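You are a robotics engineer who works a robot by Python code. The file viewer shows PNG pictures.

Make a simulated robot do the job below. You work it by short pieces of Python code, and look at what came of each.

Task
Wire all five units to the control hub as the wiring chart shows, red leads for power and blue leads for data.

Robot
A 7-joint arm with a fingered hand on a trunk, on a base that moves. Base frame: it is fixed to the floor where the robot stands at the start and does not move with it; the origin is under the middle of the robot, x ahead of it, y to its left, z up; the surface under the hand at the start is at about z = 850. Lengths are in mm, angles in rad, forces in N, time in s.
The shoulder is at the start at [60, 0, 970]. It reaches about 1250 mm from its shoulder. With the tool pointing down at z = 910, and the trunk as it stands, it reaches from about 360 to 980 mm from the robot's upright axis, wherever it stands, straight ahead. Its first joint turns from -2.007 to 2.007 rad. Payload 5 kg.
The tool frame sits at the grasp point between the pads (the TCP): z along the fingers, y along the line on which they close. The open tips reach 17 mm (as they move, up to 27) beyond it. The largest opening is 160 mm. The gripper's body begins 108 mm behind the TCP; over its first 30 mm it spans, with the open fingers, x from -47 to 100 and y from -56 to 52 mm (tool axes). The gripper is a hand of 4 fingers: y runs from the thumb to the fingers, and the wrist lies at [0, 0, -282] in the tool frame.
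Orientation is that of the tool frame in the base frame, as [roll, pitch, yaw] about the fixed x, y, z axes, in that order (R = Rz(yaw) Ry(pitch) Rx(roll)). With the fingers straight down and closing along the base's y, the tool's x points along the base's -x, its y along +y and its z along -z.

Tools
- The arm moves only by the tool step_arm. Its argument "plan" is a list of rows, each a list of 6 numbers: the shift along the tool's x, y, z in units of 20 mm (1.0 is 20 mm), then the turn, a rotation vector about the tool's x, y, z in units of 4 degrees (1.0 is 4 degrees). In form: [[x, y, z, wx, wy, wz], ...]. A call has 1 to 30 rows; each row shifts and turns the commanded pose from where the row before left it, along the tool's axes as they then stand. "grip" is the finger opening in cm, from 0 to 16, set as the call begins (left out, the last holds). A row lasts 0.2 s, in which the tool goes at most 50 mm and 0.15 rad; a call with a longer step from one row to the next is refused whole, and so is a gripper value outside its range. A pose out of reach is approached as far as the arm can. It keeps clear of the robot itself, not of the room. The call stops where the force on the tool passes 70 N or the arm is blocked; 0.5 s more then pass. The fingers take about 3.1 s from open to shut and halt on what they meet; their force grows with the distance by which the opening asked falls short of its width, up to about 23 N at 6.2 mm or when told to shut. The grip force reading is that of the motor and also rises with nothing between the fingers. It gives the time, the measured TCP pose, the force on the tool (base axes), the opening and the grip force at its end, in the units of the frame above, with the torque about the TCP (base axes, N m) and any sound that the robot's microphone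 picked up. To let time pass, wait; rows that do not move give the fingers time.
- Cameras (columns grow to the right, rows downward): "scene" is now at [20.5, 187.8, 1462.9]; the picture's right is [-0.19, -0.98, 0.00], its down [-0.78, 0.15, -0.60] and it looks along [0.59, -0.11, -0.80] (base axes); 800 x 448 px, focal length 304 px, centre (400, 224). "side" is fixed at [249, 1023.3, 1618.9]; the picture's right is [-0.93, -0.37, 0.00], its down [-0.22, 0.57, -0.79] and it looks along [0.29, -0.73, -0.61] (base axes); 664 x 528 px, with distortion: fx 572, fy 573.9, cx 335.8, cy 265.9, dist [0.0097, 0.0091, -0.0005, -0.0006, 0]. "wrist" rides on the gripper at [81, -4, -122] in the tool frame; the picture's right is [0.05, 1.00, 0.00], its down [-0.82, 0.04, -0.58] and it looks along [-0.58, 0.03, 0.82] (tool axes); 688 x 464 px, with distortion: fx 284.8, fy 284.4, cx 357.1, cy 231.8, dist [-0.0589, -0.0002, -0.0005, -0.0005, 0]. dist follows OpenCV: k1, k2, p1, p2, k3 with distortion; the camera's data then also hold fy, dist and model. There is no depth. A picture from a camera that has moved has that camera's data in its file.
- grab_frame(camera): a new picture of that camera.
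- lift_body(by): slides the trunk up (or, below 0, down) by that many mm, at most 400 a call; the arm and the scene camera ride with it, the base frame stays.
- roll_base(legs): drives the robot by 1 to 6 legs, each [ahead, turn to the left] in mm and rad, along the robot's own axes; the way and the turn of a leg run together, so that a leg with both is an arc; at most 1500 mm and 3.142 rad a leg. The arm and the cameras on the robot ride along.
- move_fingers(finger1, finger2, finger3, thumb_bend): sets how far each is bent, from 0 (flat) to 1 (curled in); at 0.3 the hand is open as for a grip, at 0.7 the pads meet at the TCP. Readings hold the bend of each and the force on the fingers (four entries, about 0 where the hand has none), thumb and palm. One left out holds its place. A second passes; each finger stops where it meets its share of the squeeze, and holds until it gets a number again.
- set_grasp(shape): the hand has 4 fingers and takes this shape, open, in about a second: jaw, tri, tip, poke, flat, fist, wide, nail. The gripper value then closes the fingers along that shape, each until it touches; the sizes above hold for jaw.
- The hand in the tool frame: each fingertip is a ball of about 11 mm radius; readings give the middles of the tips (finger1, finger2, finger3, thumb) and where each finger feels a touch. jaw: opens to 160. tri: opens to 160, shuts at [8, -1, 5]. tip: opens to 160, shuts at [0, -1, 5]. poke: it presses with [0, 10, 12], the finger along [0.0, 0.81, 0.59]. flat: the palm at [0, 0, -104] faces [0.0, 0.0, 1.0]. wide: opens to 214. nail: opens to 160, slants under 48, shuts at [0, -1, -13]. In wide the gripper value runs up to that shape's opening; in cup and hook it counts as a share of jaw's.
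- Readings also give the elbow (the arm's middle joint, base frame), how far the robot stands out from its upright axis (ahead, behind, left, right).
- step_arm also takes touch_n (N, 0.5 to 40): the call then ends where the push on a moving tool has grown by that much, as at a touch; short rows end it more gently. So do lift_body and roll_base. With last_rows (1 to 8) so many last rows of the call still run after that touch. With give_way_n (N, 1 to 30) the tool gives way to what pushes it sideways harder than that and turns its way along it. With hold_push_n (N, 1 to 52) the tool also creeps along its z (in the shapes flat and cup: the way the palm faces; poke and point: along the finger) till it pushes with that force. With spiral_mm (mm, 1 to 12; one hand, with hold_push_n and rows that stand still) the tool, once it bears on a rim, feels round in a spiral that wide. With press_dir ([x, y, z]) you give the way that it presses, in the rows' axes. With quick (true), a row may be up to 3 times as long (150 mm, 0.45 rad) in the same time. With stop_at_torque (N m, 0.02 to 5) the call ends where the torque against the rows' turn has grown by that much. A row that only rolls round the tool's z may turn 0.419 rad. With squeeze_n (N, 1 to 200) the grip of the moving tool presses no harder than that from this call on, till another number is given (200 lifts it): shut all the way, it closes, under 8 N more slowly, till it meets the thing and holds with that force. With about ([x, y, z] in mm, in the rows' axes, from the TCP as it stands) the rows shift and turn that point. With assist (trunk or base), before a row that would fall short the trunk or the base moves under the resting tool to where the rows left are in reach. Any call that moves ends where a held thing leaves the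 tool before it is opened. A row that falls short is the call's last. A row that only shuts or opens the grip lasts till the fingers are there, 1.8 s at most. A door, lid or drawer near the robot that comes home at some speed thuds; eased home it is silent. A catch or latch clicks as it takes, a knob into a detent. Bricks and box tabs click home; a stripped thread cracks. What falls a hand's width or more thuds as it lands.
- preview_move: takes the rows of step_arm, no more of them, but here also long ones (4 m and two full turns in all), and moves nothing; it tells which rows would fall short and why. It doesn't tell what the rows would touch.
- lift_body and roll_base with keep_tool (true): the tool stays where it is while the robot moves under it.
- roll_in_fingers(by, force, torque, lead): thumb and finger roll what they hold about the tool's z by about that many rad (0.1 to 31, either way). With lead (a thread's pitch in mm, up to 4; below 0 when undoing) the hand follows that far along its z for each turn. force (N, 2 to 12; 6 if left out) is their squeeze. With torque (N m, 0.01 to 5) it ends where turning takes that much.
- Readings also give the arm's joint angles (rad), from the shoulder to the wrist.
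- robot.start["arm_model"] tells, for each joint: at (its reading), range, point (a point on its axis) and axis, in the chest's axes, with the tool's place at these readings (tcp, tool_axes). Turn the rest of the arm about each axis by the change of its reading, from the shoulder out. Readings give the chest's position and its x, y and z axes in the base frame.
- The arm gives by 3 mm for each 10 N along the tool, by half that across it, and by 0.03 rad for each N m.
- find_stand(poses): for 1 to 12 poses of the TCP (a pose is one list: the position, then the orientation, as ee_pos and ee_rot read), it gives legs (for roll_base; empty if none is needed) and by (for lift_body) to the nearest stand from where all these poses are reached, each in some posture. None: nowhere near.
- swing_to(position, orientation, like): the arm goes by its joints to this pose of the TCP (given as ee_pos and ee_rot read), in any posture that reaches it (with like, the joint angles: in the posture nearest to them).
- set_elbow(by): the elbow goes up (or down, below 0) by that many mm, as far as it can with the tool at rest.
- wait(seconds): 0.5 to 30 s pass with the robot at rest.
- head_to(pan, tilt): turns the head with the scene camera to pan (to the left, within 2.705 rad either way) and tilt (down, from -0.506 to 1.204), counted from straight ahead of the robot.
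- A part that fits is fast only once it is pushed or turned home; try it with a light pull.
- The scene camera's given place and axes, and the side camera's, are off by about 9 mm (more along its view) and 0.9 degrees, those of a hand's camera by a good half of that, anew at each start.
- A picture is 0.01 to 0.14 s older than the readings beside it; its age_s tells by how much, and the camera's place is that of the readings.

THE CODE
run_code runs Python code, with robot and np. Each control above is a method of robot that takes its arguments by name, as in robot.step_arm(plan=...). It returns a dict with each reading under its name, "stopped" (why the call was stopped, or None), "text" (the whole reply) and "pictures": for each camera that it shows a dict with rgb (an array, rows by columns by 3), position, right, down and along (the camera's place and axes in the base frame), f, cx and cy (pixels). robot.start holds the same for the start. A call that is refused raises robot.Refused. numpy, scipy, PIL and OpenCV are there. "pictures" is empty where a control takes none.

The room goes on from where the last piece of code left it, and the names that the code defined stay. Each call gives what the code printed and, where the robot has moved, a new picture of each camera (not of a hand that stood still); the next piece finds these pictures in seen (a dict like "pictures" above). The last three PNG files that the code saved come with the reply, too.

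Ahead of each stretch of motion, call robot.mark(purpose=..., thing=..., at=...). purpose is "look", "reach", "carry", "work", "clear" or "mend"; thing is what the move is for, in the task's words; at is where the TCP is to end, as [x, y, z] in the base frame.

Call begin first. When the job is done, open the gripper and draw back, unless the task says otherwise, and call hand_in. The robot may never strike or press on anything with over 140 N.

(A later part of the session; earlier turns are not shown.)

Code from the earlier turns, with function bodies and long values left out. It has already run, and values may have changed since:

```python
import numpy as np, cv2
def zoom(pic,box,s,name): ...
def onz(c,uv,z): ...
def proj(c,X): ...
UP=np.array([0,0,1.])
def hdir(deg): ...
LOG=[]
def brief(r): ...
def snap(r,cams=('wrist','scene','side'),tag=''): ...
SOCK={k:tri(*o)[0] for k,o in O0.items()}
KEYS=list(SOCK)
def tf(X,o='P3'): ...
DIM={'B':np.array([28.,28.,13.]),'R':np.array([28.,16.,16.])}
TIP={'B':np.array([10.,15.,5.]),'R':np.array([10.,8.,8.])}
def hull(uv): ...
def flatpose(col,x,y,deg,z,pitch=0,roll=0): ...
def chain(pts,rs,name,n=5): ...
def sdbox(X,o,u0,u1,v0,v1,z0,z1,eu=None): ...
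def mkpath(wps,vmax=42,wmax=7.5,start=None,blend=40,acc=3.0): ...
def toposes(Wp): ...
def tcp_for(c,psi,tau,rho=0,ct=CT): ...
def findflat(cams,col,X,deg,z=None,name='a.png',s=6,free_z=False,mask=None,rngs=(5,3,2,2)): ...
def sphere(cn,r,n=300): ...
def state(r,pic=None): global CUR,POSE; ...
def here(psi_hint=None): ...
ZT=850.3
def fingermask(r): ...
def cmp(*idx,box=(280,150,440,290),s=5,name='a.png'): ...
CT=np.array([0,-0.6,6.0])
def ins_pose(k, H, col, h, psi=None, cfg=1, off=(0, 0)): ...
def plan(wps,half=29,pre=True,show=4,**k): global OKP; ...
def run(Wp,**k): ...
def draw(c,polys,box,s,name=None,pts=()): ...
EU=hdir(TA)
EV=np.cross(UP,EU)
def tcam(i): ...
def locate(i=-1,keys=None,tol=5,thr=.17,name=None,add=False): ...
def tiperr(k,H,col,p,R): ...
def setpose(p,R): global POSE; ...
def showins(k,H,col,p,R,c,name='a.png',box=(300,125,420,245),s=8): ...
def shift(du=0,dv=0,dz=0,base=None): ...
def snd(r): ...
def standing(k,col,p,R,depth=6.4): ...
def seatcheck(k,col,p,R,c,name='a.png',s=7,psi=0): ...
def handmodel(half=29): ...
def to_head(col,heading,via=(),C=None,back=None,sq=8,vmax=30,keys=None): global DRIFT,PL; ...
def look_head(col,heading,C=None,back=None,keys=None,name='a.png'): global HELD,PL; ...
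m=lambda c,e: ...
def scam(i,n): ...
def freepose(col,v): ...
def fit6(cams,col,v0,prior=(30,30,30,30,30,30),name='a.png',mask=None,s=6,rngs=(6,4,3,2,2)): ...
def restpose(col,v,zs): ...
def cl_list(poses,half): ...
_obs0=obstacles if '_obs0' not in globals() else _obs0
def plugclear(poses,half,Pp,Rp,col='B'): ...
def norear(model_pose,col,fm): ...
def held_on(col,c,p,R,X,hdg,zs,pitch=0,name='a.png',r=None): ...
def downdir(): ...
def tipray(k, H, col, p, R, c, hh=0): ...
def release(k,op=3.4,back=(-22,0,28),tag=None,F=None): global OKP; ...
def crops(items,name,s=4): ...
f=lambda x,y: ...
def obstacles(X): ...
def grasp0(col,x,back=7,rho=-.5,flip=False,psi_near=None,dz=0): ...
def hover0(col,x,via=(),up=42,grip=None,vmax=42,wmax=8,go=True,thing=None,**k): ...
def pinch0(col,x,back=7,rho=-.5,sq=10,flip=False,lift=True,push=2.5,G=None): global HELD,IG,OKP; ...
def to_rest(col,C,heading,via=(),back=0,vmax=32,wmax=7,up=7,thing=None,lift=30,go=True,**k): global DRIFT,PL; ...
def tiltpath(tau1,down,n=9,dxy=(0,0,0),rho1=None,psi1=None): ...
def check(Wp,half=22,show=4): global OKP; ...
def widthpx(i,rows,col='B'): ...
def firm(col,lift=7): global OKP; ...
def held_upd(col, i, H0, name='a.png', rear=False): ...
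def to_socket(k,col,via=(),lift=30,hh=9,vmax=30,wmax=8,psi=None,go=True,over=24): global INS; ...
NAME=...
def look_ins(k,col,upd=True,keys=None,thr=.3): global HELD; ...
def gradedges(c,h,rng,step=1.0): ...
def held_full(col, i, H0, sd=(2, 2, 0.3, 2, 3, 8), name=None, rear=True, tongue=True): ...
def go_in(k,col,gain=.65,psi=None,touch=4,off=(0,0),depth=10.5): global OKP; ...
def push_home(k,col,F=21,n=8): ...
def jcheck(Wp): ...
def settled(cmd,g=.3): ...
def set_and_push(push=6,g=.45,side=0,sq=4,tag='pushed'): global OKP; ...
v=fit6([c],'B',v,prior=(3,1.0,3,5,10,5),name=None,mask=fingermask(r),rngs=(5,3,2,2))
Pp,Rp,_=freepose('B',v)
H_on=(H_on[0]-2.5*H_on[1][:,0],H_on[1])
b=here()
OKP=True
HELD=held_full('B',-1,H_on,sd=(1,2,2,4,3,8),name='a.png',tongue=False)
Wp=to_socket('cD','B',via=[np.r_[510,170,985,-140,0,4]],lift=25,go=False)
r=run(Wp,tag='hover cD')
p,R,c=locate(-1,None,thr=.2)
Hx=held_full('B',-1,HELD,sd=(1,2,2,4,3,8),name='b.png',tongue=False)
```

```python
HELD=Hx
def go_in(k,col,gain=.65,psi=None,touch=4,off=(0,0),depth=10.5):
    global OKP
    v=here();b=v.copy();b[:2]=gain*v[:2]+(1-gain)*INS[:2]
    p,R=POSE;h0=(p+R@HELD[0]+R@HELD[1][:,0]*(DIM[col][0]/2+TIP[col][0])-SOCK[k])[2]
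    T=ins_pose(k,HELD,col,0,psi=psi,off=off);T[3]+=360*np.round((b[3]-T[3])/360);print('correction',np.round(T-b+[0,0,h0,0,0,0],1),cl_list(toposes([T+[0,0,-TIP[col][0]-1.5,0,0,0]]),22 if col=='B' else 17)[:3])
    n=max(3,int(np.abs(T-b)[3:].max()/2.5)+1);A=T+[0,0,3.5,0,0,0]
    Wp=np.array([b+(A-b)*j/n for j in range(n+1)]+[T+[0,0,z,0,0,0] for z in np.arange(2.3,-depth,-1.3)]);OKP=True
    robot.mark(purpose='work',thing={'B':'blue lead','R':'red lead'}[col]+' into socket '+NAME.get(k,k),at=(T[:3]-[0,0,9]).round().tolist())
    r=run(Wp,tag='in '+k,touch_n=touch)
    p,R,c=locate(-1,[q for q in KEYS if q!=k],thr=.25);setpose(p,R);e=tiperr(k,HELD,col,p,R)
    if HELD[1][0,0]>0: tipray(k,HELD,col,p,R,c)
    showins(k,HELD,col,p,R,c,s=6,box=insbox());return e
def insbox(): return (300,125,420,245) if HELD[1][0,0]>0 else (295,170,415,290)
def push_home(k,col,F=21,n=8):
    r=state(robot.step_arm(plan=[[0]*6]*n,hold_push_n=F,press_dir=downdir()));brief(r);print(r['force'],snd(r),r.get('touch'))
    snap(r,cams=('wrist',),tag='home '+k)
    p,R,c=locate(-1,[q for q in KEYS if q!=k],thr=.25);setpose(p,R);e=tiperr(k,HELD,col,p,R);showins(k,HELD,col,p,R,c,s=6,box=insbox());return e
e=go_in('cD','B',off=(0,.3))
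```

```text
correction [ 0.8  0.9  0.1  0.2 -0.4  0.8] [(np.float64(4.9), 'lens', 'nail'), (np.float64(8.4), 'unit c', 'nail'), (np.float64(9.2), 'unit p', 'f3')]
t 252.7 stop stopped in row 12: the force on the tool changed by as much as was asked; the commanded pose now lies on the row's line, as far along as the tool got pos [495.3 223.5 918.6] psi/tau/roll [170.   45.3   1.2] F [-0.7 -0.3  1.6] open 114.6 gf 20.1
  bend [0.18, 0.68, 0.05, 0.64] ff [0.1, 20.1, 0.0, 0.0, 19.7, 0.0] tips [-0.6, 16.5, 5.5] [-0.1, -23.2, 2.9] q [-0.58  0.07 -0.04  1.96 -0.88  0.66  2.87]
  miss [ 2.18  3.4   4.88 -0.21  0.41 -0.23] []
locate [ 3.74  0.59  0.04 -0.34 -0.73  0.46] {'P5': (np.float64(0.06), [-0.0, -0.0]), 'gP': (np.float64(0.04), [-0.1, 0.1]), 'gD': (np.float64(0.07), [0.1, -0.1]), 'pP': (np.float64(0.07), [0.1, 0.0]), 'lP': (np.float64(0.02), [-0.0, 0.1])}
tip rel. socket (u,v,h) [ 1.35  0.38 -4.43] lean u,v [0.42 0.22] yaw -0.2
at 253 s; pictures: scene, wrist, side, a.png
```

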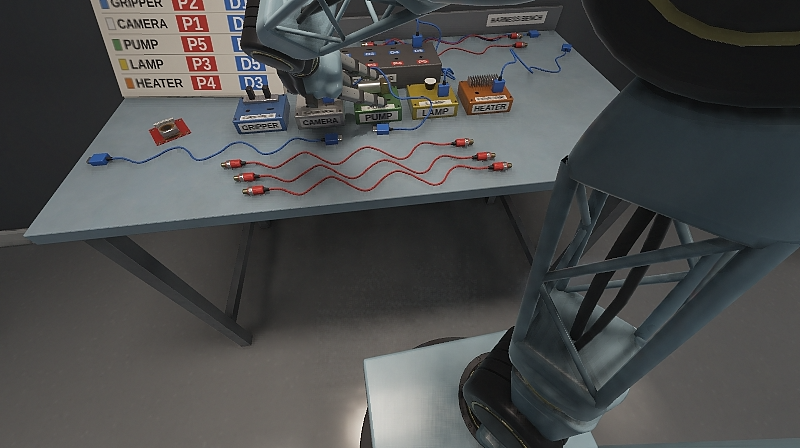

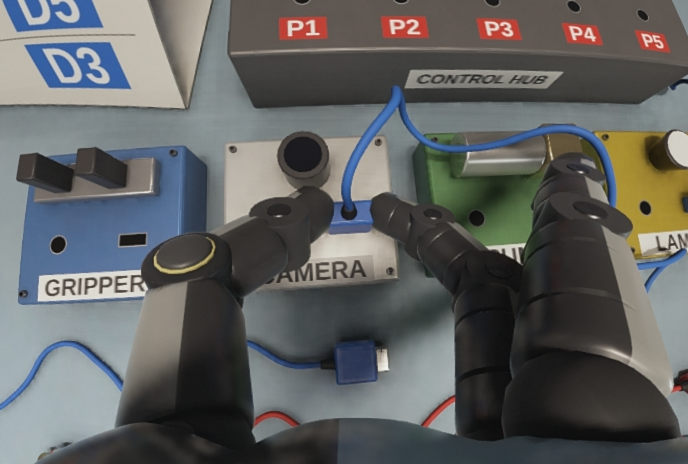

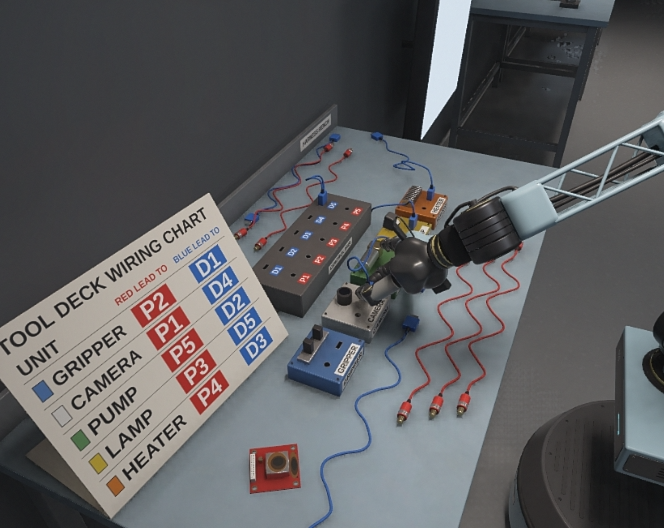

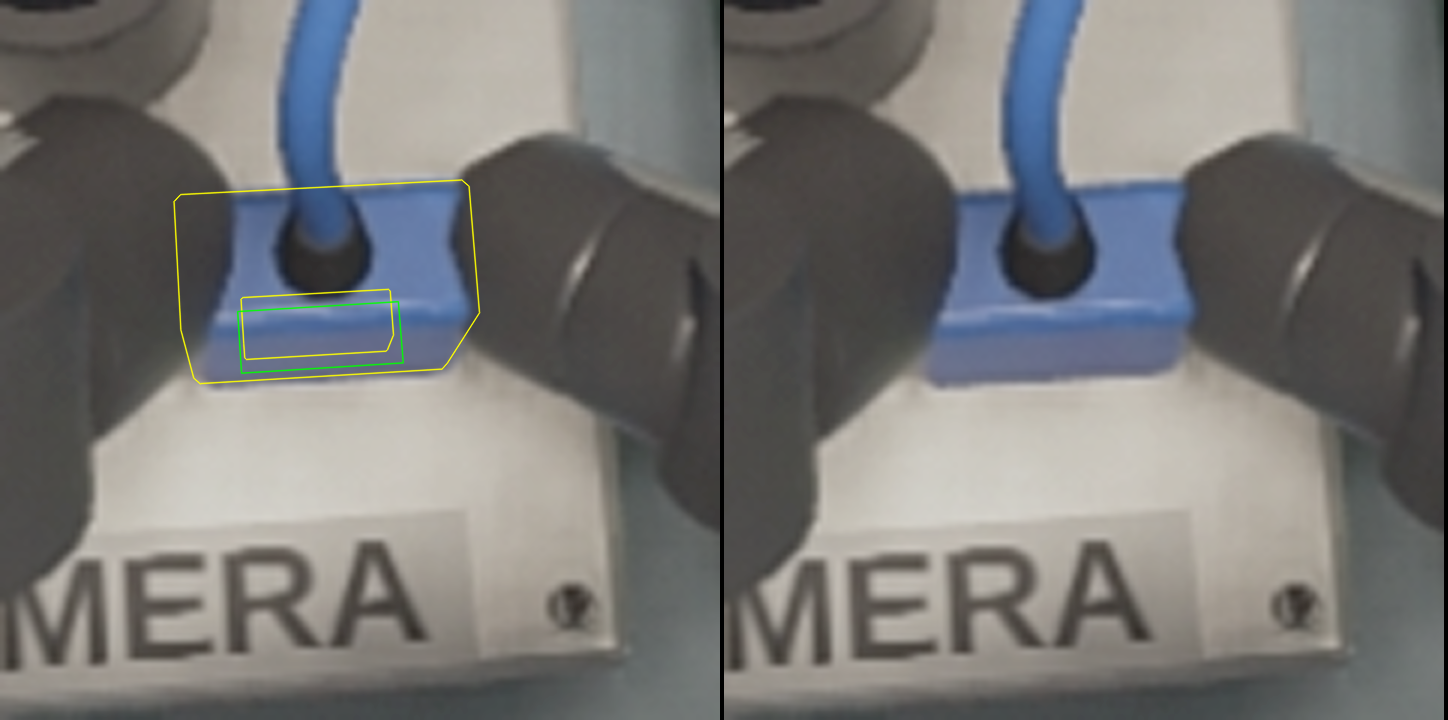

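```python
def push_home(k,col,F=21,n=8,du=0,dv=0):
    global OKP
    b=here();OKP=True
    r=run(np.array([b,shift(du*.5,dv*.5,0,b)]+[shift(du,dv,0,b)]*(n-1)),pics=False,hold_push_n=F,press_dir=downdir());print(r['force'],r.get('touch'),'sank %.1f'%(b[2]-here()[2]))
    snap(r,cams=('wrist',),tag='home '+k)
    p,R,c=locate(-1,[q for q in KEYS if q!=k],thr=.25);setpose(p,R);e=tiperr(k,HELD,col,p,R);showins(k,HELD,col,p,R,c,s=5,box=insbox());return e
e=push_home('cD','B',du=-.8)
```

```text
t 254.4 stop None pos [493.4 223.4 911.2] psi/tau/roll [170.   45.6   1. ] F [ 1.39 -0.57 13.63] open 114.2 gf 22.9
  bend [0.18, 0.68, 0.05, 0.64] ff [0.0, 23.5, 0.1, 0.0, 22.0, 0.1] tips [-0.3, 15.9, 4.5] [-0.1, -23.2, 2.9] q [-0.58  0.08 -0.04  1.98 -0.91  0.64  2.91]
  miss [ -0.1    2.72 -10.29   0.07   0.38  -0.14] []
[1.6, -2.2, 20.5] [None, [-0.2, 10.4, 5.0], None, [0.4, -15.5, 2.7]] sank 10.3
locate [ 2.89 -0.65 -1.42  0.6  -0.23 -0.47] {'gP': (np.float64(0.04), [-0.1, 0.1]), 'gD': (np.float64(0.07), [0.1, -0.1]), 'pP': (np.float64(0.12), [-0.0, -0.1]), 'lP': (np.float64(0.03), [0.0, 0.0])}
tip rel. socket (u,v,h) [  0.82   0.37 -13.01] lean u,v [0.84 0.33] yaw -0.1
at 254 s; pictures: scene, wrist, side, a.png
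```

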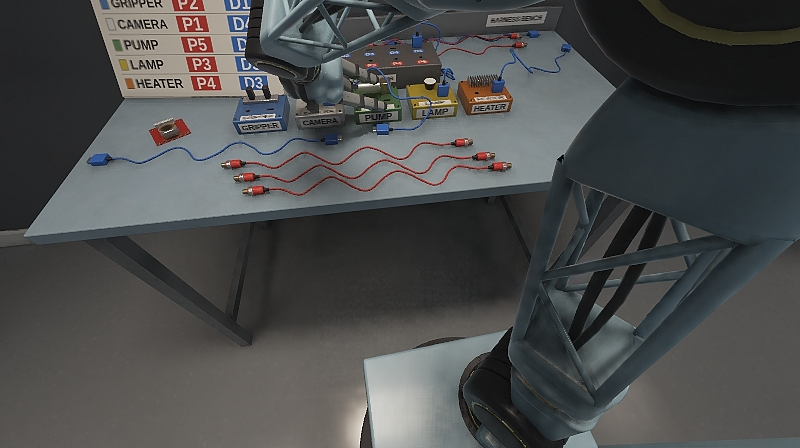

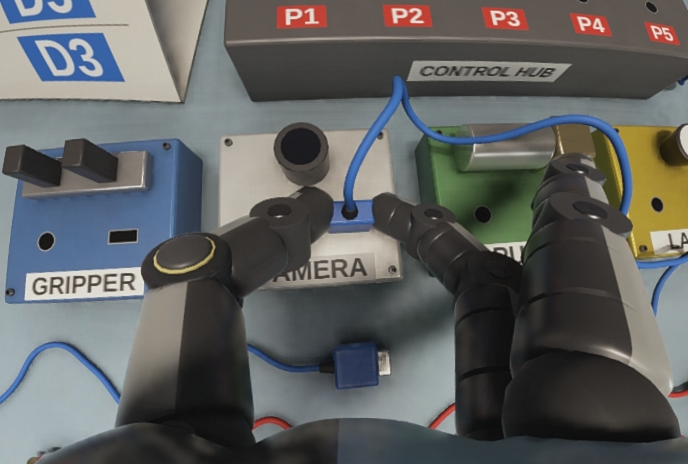

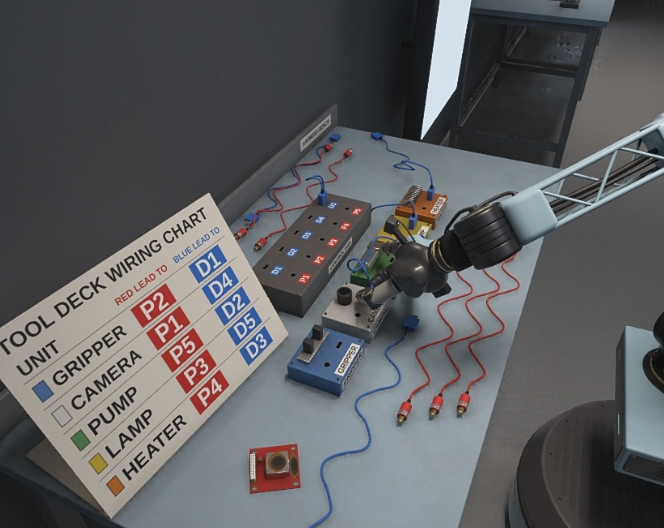

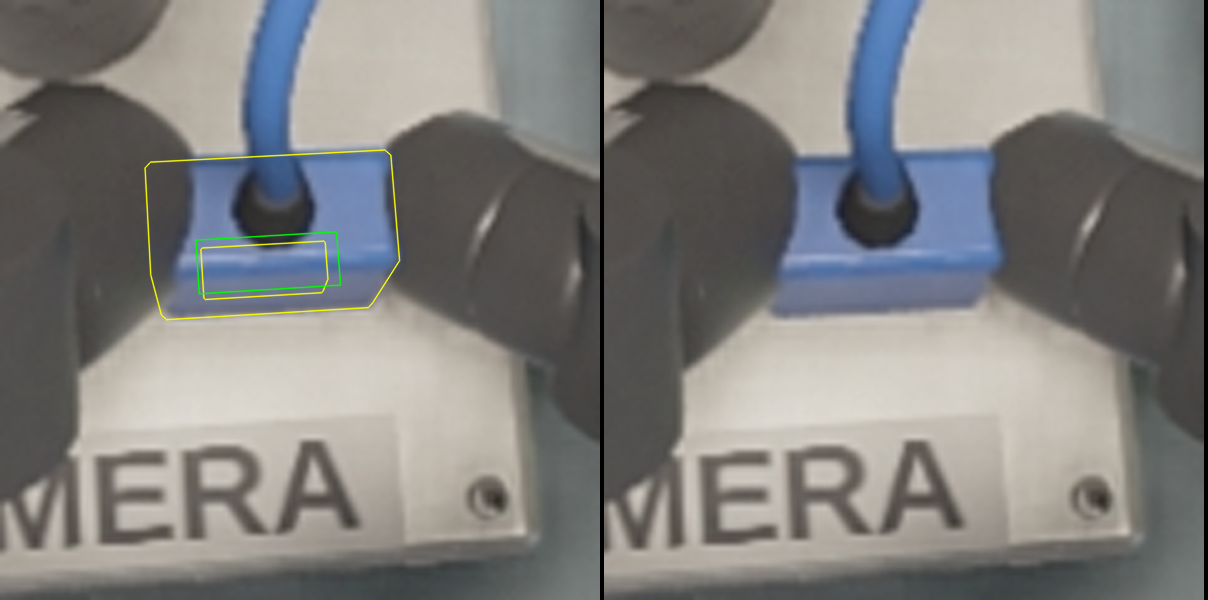

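```python
r=release('cD',back=(-30,0,34))
p,R,c=locate(-1,None,thr=.2);setpose(p,R)
seatcheck('cD','B',p,R,c,name='a.png')
zoom(LOG[-1]['scene'],(340,60,480,160),8,'b.png')
```

```text
unloaded [-0.6, -1.5, 3.0]
open 34.4 [0.1, 0.0, 0.0, 0.0, 0.0, 0.0] [-0.2, 0.2, 0.4]
t 258.0 stop None pos [463.8 224.8 944.3] psi/tau/roll [170.   45.    1.4] F [-0.7  0.6  0.1] open 34.3 gf 0.0
  bend [0.01, 0.61, 0.01, 0.61] ff [0.0, 0.0, 0.1, 0.0, 0.0, 0.0] tips [0.4, 27.9, 7.5] [0.4, -29.9, 3.4] q [-0.6   0.   -0.02  1.98 -0.85  0.72  2.84]
  miss [ 0.53  0.21 -1.26  0.08  0.27 -0.01] []
locate [ 2.63 -0.08 -1.04 -0.38 -0.93  1.54] {'P5': (np.float64(0.05), [0.0, 0.1]), 'gP': (np.float64(0.04), [-0.1, 0.0]), 'gD': (np.float64(0.06), [0.0, 0.0]), 'pP': (np.float64(0.03), [0.0, -0.1]), 'pD': (np.float64(0.07), [-0.1, -0.0])}
seat cD v,h,lean [ 0.49 -1.26  1.8 ] err 0.38
at 258 s; pictures: scene, wrist, side, a.png, b.png
```

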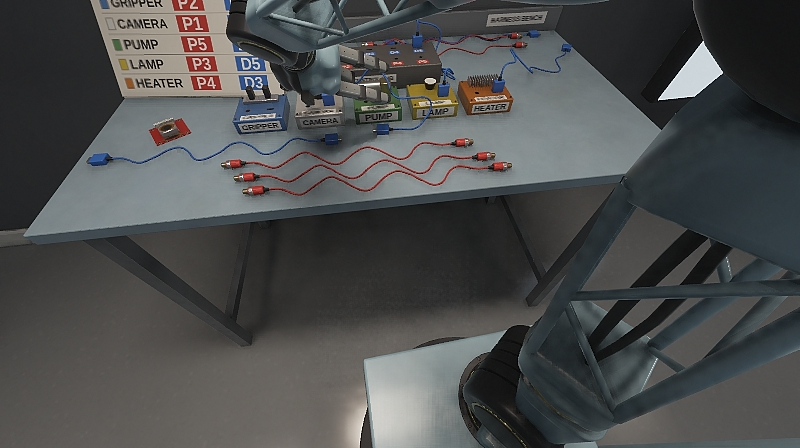

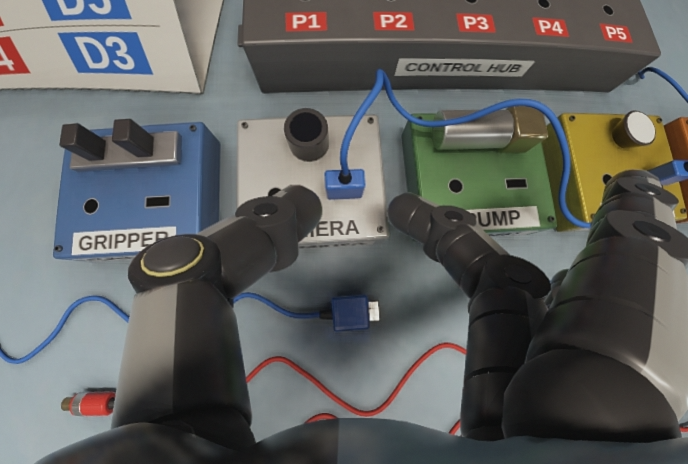

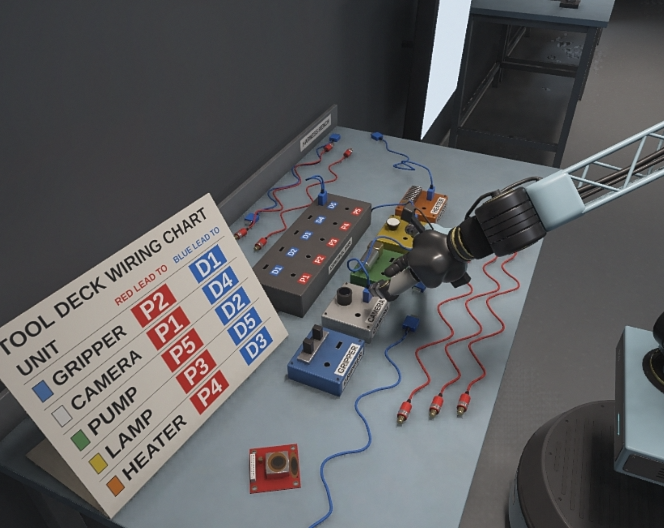

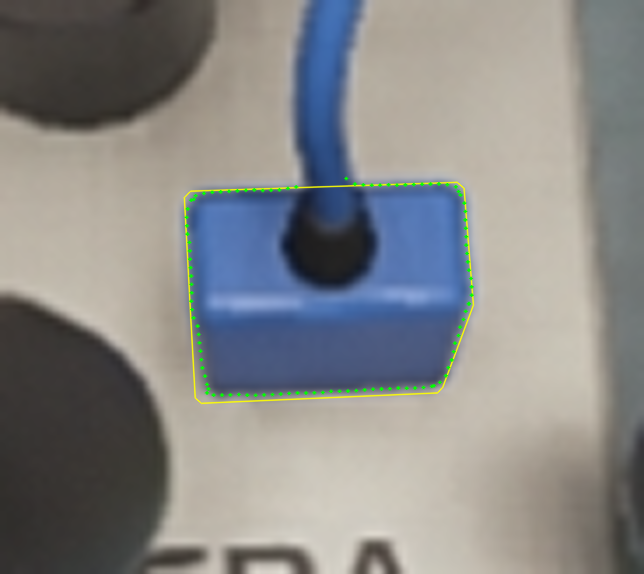

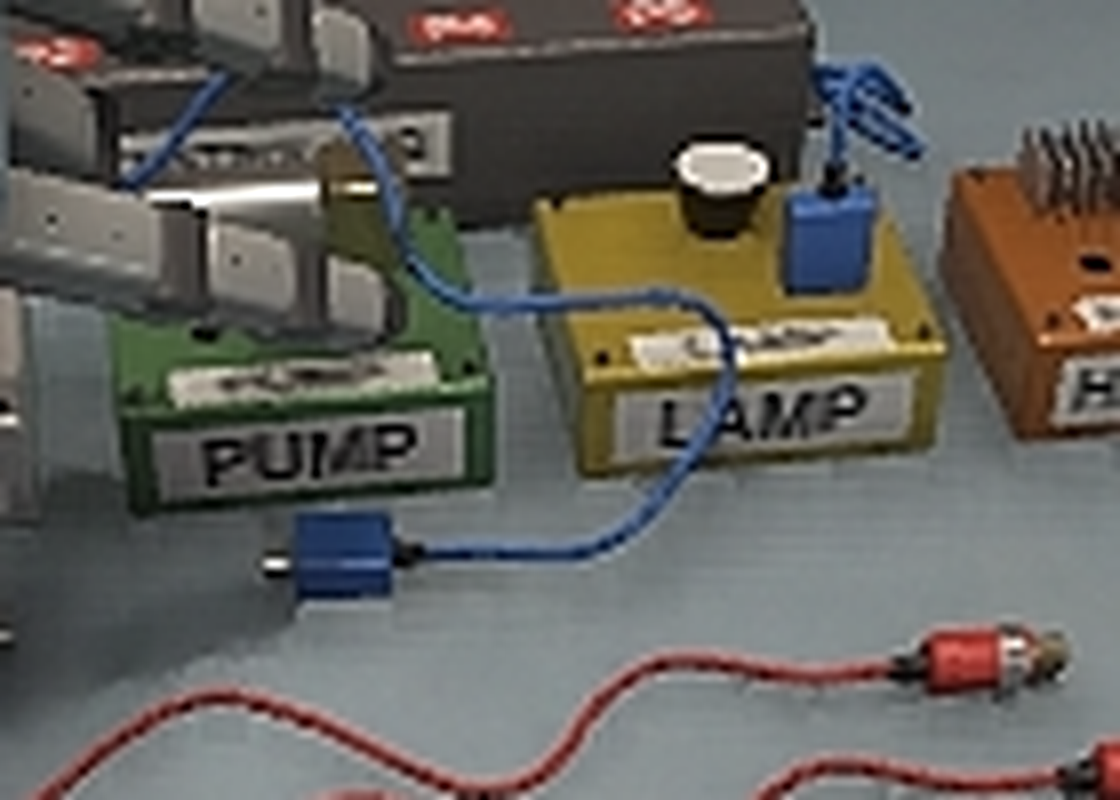

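```python
snap(CUR,cams=('scene','side'),tag='extra')
acc=np.mean([robot.grab_frame(camera='scene')['pictures']['scene']['rgb'].astype(float) for _ in range(4)],0).astype(np.uint8)
sc=scam(-1,'scene');sc['rgb']=acc
crops([(sc,(315,115,405,155))],'a.png',20)
X=onz(sc,(383,129.5),ZT+10);print(X)
crops([(LOG[j]['scene'],(365,115,405,145)) for j in(73,-6,-2)],'b.png',16)
```

```text
[413.31 112.11 860.3 ]
Traceback (most recent call last):
  File "code142", line 7, in <module>
    crops([(LOG[j]['scene'],(365,115,405,145)) for j in(73,-6,-2)],'b.png',16)
            ~~~~~~^^^^^^^^^
KeyError: 'scene'
at 258 s; pictures: a.png
```

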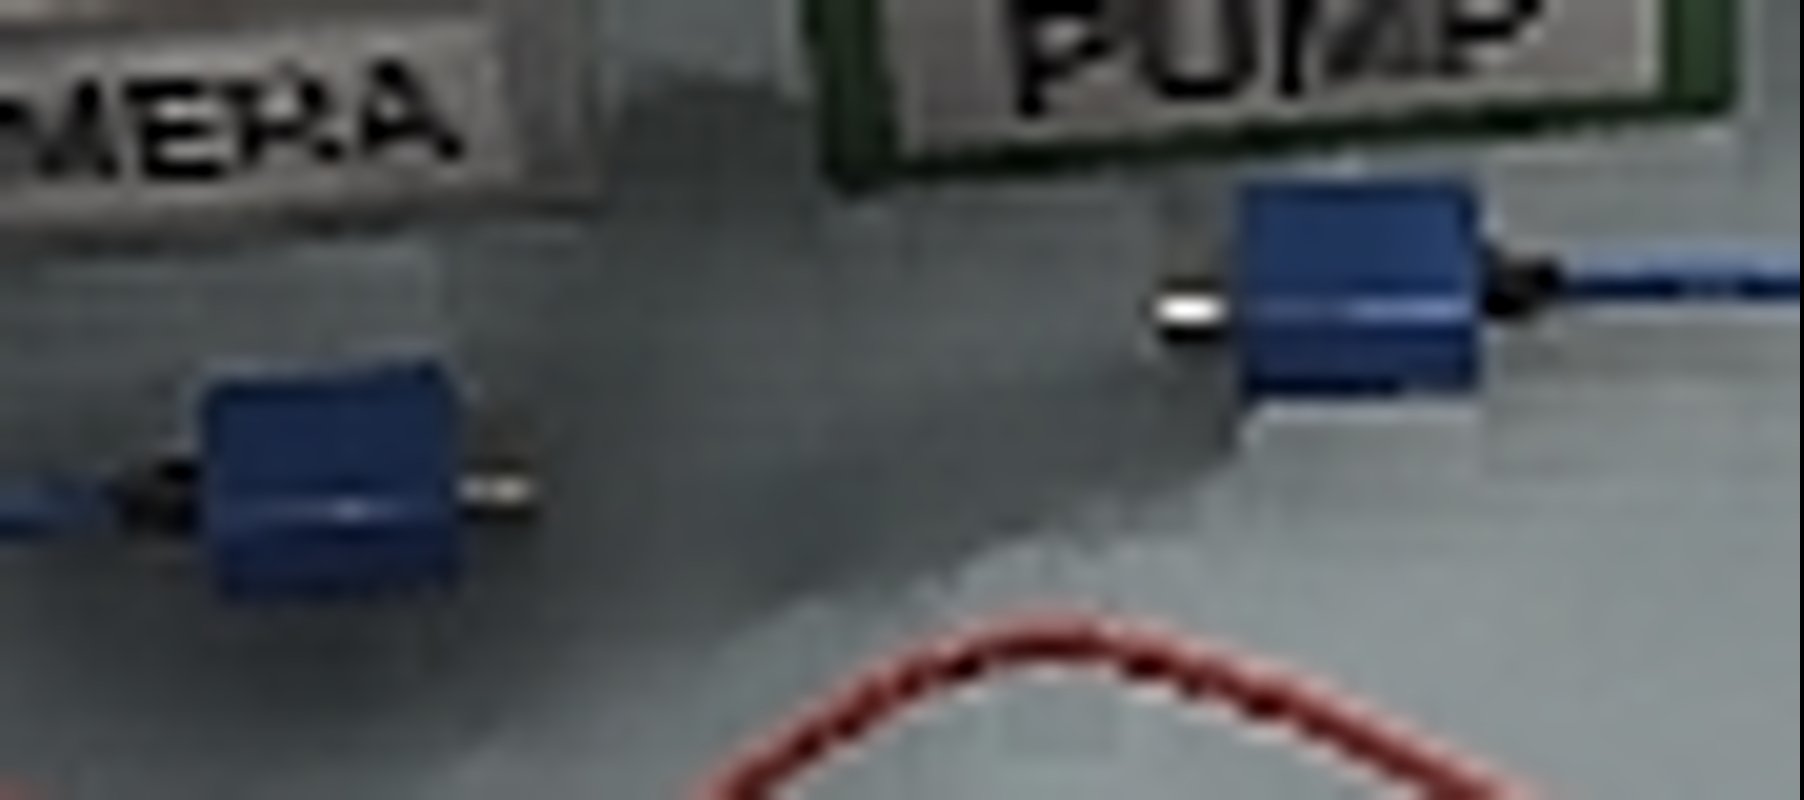

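```python
i=len(LOG)-2;print(LOG[i]['tag'])
ct=tcam(i)
def onx(c,uv,x):
    a=onz(c,uv,0.);d=a-c['position'];return c['position']+d*(x-c['position'][0])/d[0]
N,Pn,Rs=handmodel(29)
polys=[(hull(proj(ct,sphere(P,r_,200))),(255,255,0)) for n,P,r_ in zip(N,Pn,Rs) if n in('thumb','f2') and P[2]>-50]
draw(ct,polys,(110,170,560,330),4,'a.png')
for nm,uv in(('thumb IP',(263,208)),('thumb MP',(173,256)),('f2 DIP',(455,214)),('f2 PIP',(521,272))):
    print(nm,[np.round(onx(ct,uv,x),1) for x in(10,13,16)])
# red cable next to the plug
print([np.round(onz(sc,uv,ZT+2)[:2]) for uv in((346,159),(357,150),(368,147),(380,151),(390,158),(400,159),(412,151),(424,143),(440,144),(460,143))])
print([np.round(onz(sc,uv,ZT+2)[:2]) for uv in((392,129),(405,129),(414,129))],tf(np.array([413,112,850.]),'pP'))
```

```text
clear cD
thumb IP [array([ 10. , -43.2, -13. ]), array([ 13. , -41.5, -17.9]), array([ 16. , -39.8, -22.8])]
thumb MP [array([ 10. , -66.3, -48.6]), array([ 13. , -63.6, -51.9]), array([ 16. , -60.9, -55.2])]
f2 DIP [array([10. , 46.7, -9.8]), array([ 13. ,  44.5, -14.8]), array([ 16. ,  42.3, -19.8])]
f2 PIP [array([ 10. ,  61. , -49.1]), array([ 13. ,  58.2, -52.4]), array([ 16. ,  55.3, -55.6])]
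[array([339., 204.]), array([363., 178.]), array([369., 153.]), array([350., 129.]), array([324., 112.]), array([316.,  92.]), array([337.,  61.]), array([358.,  29.]), array([348.,  -5.]), array([342., -50.])]
[array([422.,  90.]), array([416.,  60.]), array([412.,  40.])] [-77.32 -32.44 850.  ]
at 258 s; pictures: a.png
```

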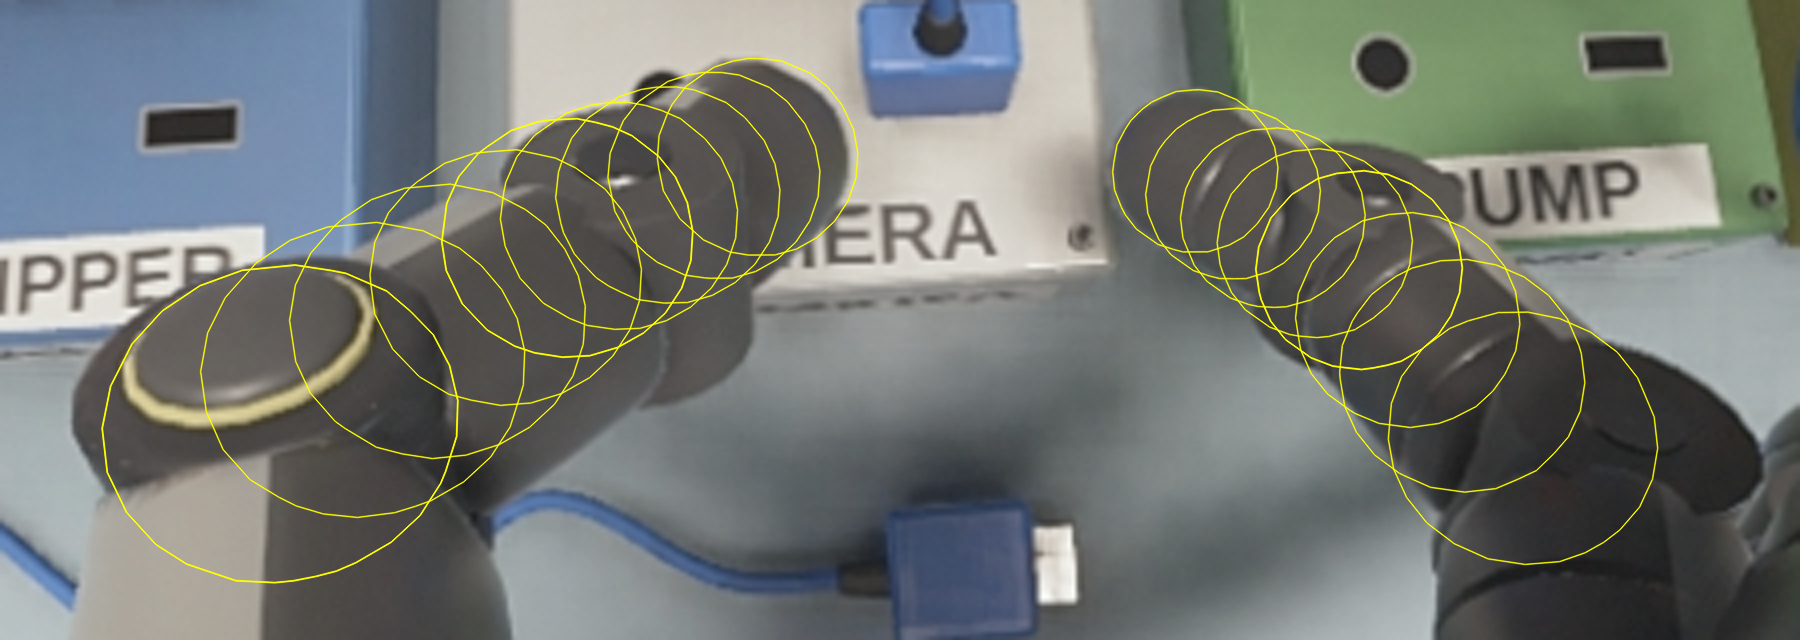

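```python
def _hm(half=29):
    g=half-29
    H=chain([(0,-half-1,4),(0,-41.8-g*.8,-18),(0,-64-g*.4,-52),(0,-45,-105)],[12.5,13,16,16],'thumb')
    H+=chain([(0,half-1,6),(0,44.5+g*.8,-15),(0,58+g*.5,-52),(0,36,-104)],[11,11.5,13,14],'f2')
    for t in np.linspace(0,6.283,9)[:-1]:
        for s in(-1,1):
            H+=[('thumb',np.array([s*13.5,-41.8-g*.8+12*np.cos(t),-18+12*np.sin(t)]),0),('f2',np.array([s*12.5,44.5+g*.8+10.5*np.cos(t),-15+10.5*np.sin(t)]),0)]
    H+=[('nail',np.array([s*8,-half-4,18.5]),0) for s in(-1,1)]
    H+=chain([(30,123,-13),(30,106,-35),(30,77,-62),(30,36,-104)],[11,12,13,14],'f1')
    H+=chain([(-30,123,-13),(-30,106,-35),(-30,77,-62),(-30,36,-104)],[11,12,13,14],'f3')
    H+=[('body',np.array([x,y,z]),12) for x in(-38,0,38) for y in(-44,0,42) for z in(-118,-155)]
    H+=[('cam',np.array([x,y,z]),6) for x in(70,94) for y in(-20,12) for z in(-114,-140)]
    H+=chain([(0,0,-170),(0,0,-230),(0,0,-282)],[42,45,60],'wrist')
    return [h[0] for h in H],np.array([h[1] for h in H],float),np.array([h[2] for h in H],float)
xa=findflat([sc],'B',(413,112),90,name=None);print(tf(np.r_[xa[:2],850],'pP'))
# unit's front face from the wrist view
print([np.round(tf(onz(c,uv,886.9),'pP'),1) for uv in((420,233),(553,226))],[np.round(tf(onz(c,uv,886.9),'cP'),1) for uv in((387,236),(300,241))])
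TH=np.array([0,-30,4.])
def thumb_pose(X,psi,tau,rho): return tcp_for(X,psi,tau,rho,TH)
A0=SOCK['pP']+(-38-14.3)*EU+(tf(np.r_[xa[:2],850],'pP')[1]-2)*EV;A0[2]=ZT+19
K0=thumb_pose(A0,-200,42,8);K1=thumb_pose(A0-22*EU,-203,40,8)
print(K0,cl_list(toposes([K0]),29)[:4]);plugclear(toposes([K0]),29,*flatpose('B',*xa,ZT+6.3))
h=here()
Wp=plan([h+np.r_[-20*EU+5*UP,0,0,0],K0+[-8,0,55,0,0,0],K0+[0,0,25,0,0,0]],29,vmax=30,wmax=6,blend=25);jcheck(Wp)
G=grasp0('B',np.array([393,110,100.]),flip=True,psi_near=-260);jcheck(mkpath([G+[0,0,40,0,0,0],G]));print(cl_list(toposes([G]),29)[:3])
```

```text
plug [421.43 112.23  81.52] err 0.11 [39]
[-68.92 -31.72 850.  ]
[array([-34.6,  31.4, 886.9]), array([-35.8, -75.5, 886.9])] [array([-35.3, -78.8, 886.9]), array([-35. , -16.7, 886.9])]
[ 425.37   82.66  876.42 -200.     42.      8.  ] [(np.float64(-1.3), 'unit p', 'nail'), (np.float64(2.6), 'table', 'nail'), (np.float64(21.8), 'unit l', 'f2'), (np.float64(42.1), 'unit c', 'thumb')]
to plug {'thumb': (np.float64(-5.1), 0)}
clear: unit p/nail 1.6@9, unit p/thumb 3.6@9, plug cD/thumb 22.2@0, unit p/f2 22.7@9
9 rows; every row is in reach
joint margins [1.35 0.21 2.47 0.42 1.98 1.19 0.15] j2min -0.10 ikerr 0.000 end [-0.52 -0.07 -0.1   2.14 -0.89  0.78  2.84]
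joint margins [0.9  0.31 1.62 0.58 2.02 0.74 0.  ] j2min 0.00 ikerr 0.000 end [-1.03  0.16 -0.94  1.85  0.14  1.19  2.98]
[(np.float64(0.7), 'table', 'nail'), (np.float64(2.3), 'unit p', 'thumb'), (np.float64(46.1), 'feat p', 'thumb')]
at 258 s; pictures: scene, wrist, side
```

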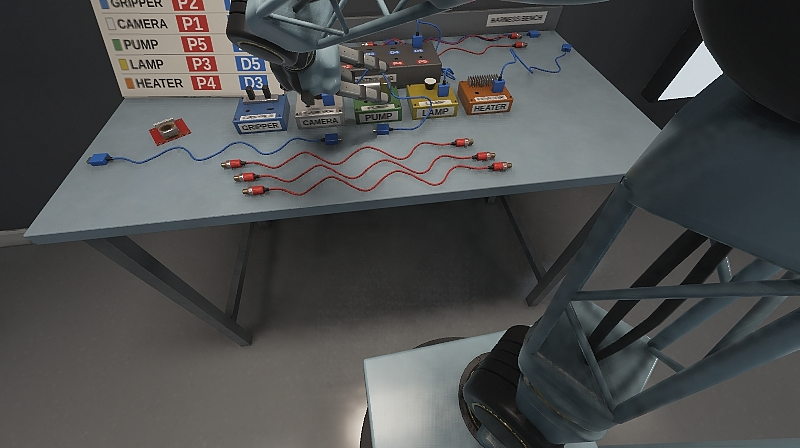

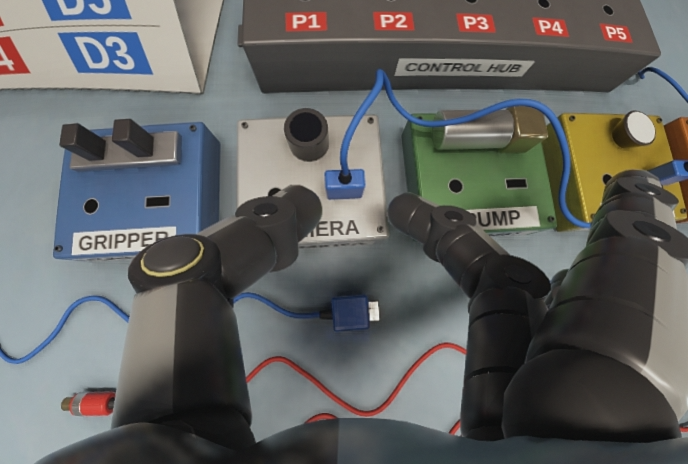

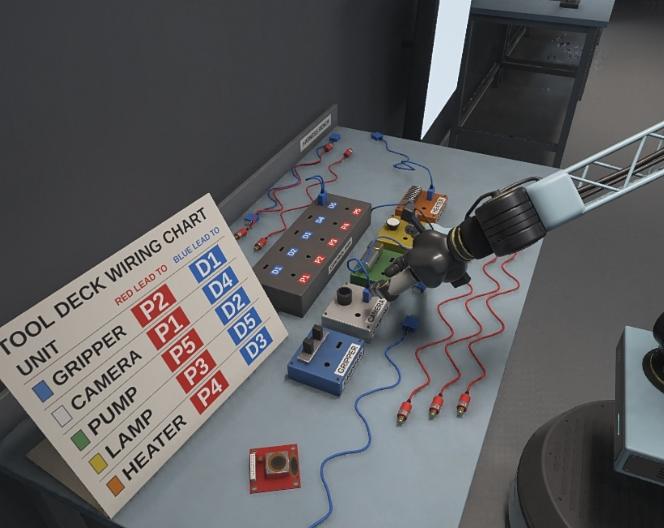

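```python
def obstacles(X):
    o=_obs0(X)
    for u in'gcplh': o['unit '+u]=sdbox(X,SOCK[u+'P'],-35.7,62,-79,29,ZT,SOCK[u+'P'][2]-.5)
    z=SOCK['pP'][2]-.5
    o['feat p']=sdbox(X,SOCK['pP'],26.2,52.3,-61.3,13,z,914)
    o['feat h']=sdbox(X,SOCK['hP'],26.5,50.5,-62.5,10.5,z,904.9)
    return o
A0=SOCK['pP']+(-35.7-15.5)*EU-33*EV;A0[2]=ZT+19
K0=thumb_pose(A0,-190,22,5);print(K0,cl_list(toposes([K0]),29)[:3])
h=here()
Wp=plan([h+np.r_[-20*EU+3*UP,0,-5,0],K0+[-6,0,55,0,0,0],K0+[-1,0,22,0,0,0]],29,vmax=30,wmax=6,blend=25);jcheck(Wp)
robot.mark(purpose='reach',thing='blue lead for the camera: nudge its plug clear of the pump',at=K0[:3].round().tolist())
r=run(Wp,tag='hover rake B2a')
p,R,c=locate(-1,None,thr=.2);setpose(p,R)
xa=findflat([c],'B',(417,112),85,mask=fingermask(r),rngs=(9,6,3,2,2));print(tf(np.r_[xa[:2],850],'pP'),here()-Wp[-1])
```

```text
[ 432.44   81.07  875.61 -190.     22.      5.  ] [(np.float64(2.4), 'table', 'nail'), (np.float64(2.5), 'unit p', 'nail'), (np.float64(14.4), 'unit l', 'f1')]
clear: unit p/nail 3.5@9, unit p/thumb 4.6@9, unit p/f2 15.5@9, unit l/f2 17.0@9
9 rows; every row is in reach
joint margins [1.36 0.27 2.36 0.58 2.02 1.07 0.16] j2min -0.04 ikerr 0.000 end [-0.46 -0.   -0.2   1.96 -0.3   0.89  2.14]
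t 260.3 stop None pos [429.4  84.  896.5] psi/tau/roll [170.1  22.    5. ] F [-0.6 -0.2  0.4] open 34.3 gf 0.1
  bend [0.01, 0.61, 0.01, 0.61] ff [0.1, 0.0, 0.0, 0.0, 0.0, 0.1] tips [-0.3, 27.4, 6.8] [0.4, -29.9, 3.4] q [-0.44 -0.   -0.17  1.96 -0.3   0.89  2.14]
  miss [ 0.59  3.28 -1.21  0.11 -0.1  -0.04] []
locate [ 2.21  0.86 -0.1  -0.79  0.83  2.04] {'pP': (np.float64(0.05), [0.0, -0.0]), 'lP': (np.float64(0.02), [0.0, 0.0])}
plug [419.73 112.77  80.1 ] err 0.14 [61]
[-70.66 -31.28 850.  ] [-0.62  1.12 -0.64  0.01 -0.13  0.04]
at 260 s; pictures: scene, wrist, side, a.png
```

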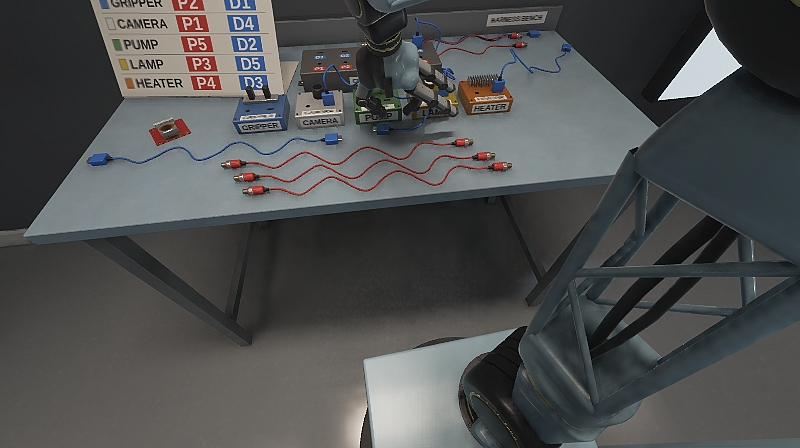

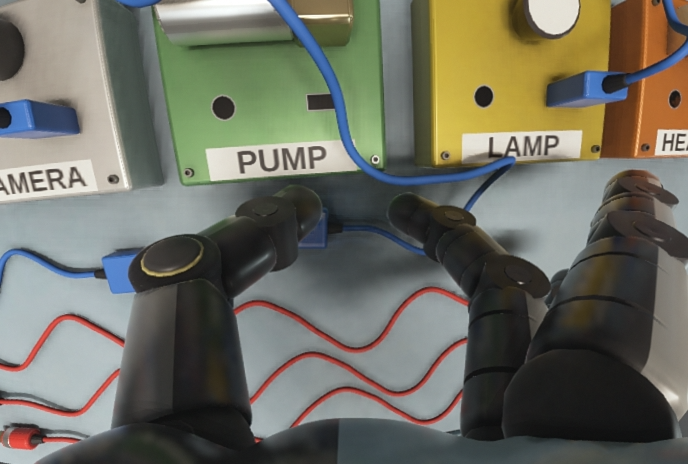

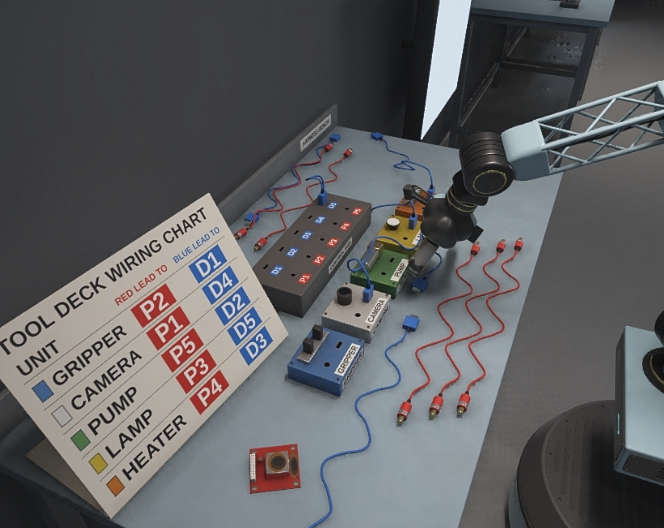

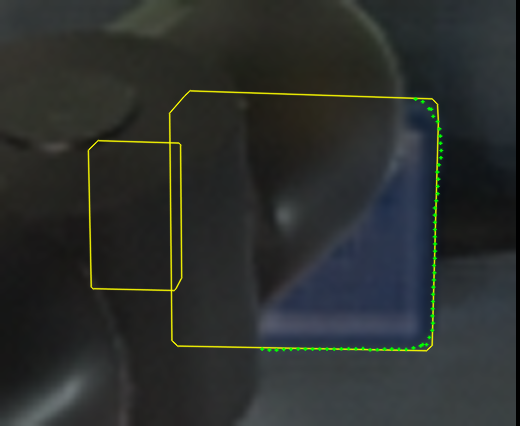

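```python
A0=SOCK['pP']+(-35.7-14.8)*EU-27*EV;A0[2]=ZT+18.5
K0=thumb_pose(A0,-190,22,5);h=here();OKP=True
Wp=np.array([h,h*.5+.5*(K0+[0,0,15,0,0,0]),K0+[0,0,11,0,0,0]]+[K0+[0,0,z,0,0,0] for z in np.arange(8,-.1,-1.6)])
print(cl_list(toposes(Wp),29)[:3])
r=run(Wp,pics=False,touch_n=1.5);print(r.get('touch'),here()-K0);snap(r,cams=('wrist',),tag='rake touch')
robot.mark(purpose='work',thing='blue lead for the camera: nudge its plug clear of the pump',at=shift(-28,-2,0)[:3].round().tolist())
b=here();dz=max(K0[2]-b[2],-4)
Wp=mkpath([shift(-6,0,dz*.8,b),shift(-29,-2,dz,b)],vmax=5,acc=2,blend=4)
r=run(Wp,tag='raked');print(r.get('touch'))
cmp(-2,-1,box=(240,150,440,310),s=4)
```

```text
[(np.float64(1.8), 'unit p', 'nail'), (np.float64(1.9), 'table', 'nail'), (np.float64(13.6), 'unit l', 'f1')]
t 262.6 stop stopped in row 8: the force on the tool changed by as much as was asked; the commanded pose now lies on the row's line, as far along as the tool got pos [432.3  88.5 879.6] psi/tau/roll [170.1  22.1   5. ] F [-0.3  0.1  0.8] open 32.8 gf 0.1
  bend [0.01, 0.61, 0.01, 0.62] ff [0.0, 0.1, 0.0, 0.0, 0.8, 0.0] tips [-0.3, 27.4, 6.8] [0.4, -29.9, 3.4] q [-0.44  0.02 -0.17  1.98 -0.31  0.85  2.16]
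  miss [-0.45  2.38  4.41  0.13 -0.14 -0.02] []
[None, None, None, [-10.7, -30.2, 9.9]] [-0.45  2.38  4.41  0.13 -0.14 -0.02]
t 264.7 stop None pos [404.3  86.4 874.1] psi/tau/roll [170.1  22.1   5. ] F [ 0.  -0.3  0.8] open 32.5 gf 0.0
  bend [0.01, 0.61, 0.01, 0.62] ff [0.0, 0.0, 0.1, 0.0, 0.0, 0.0] tips [-0.3, 27.4, 6.8] [0.4, -30.3, 4.5] q [-0.45 -0.04 -0.16  2.05 -0.33  0.84  2.2 ]
  miss [ 1.13 -0.7  -0.64 -0.02  0.07 -0.  ] []
None
at 265 s; pictures: scene, wrist, side, a.png
```

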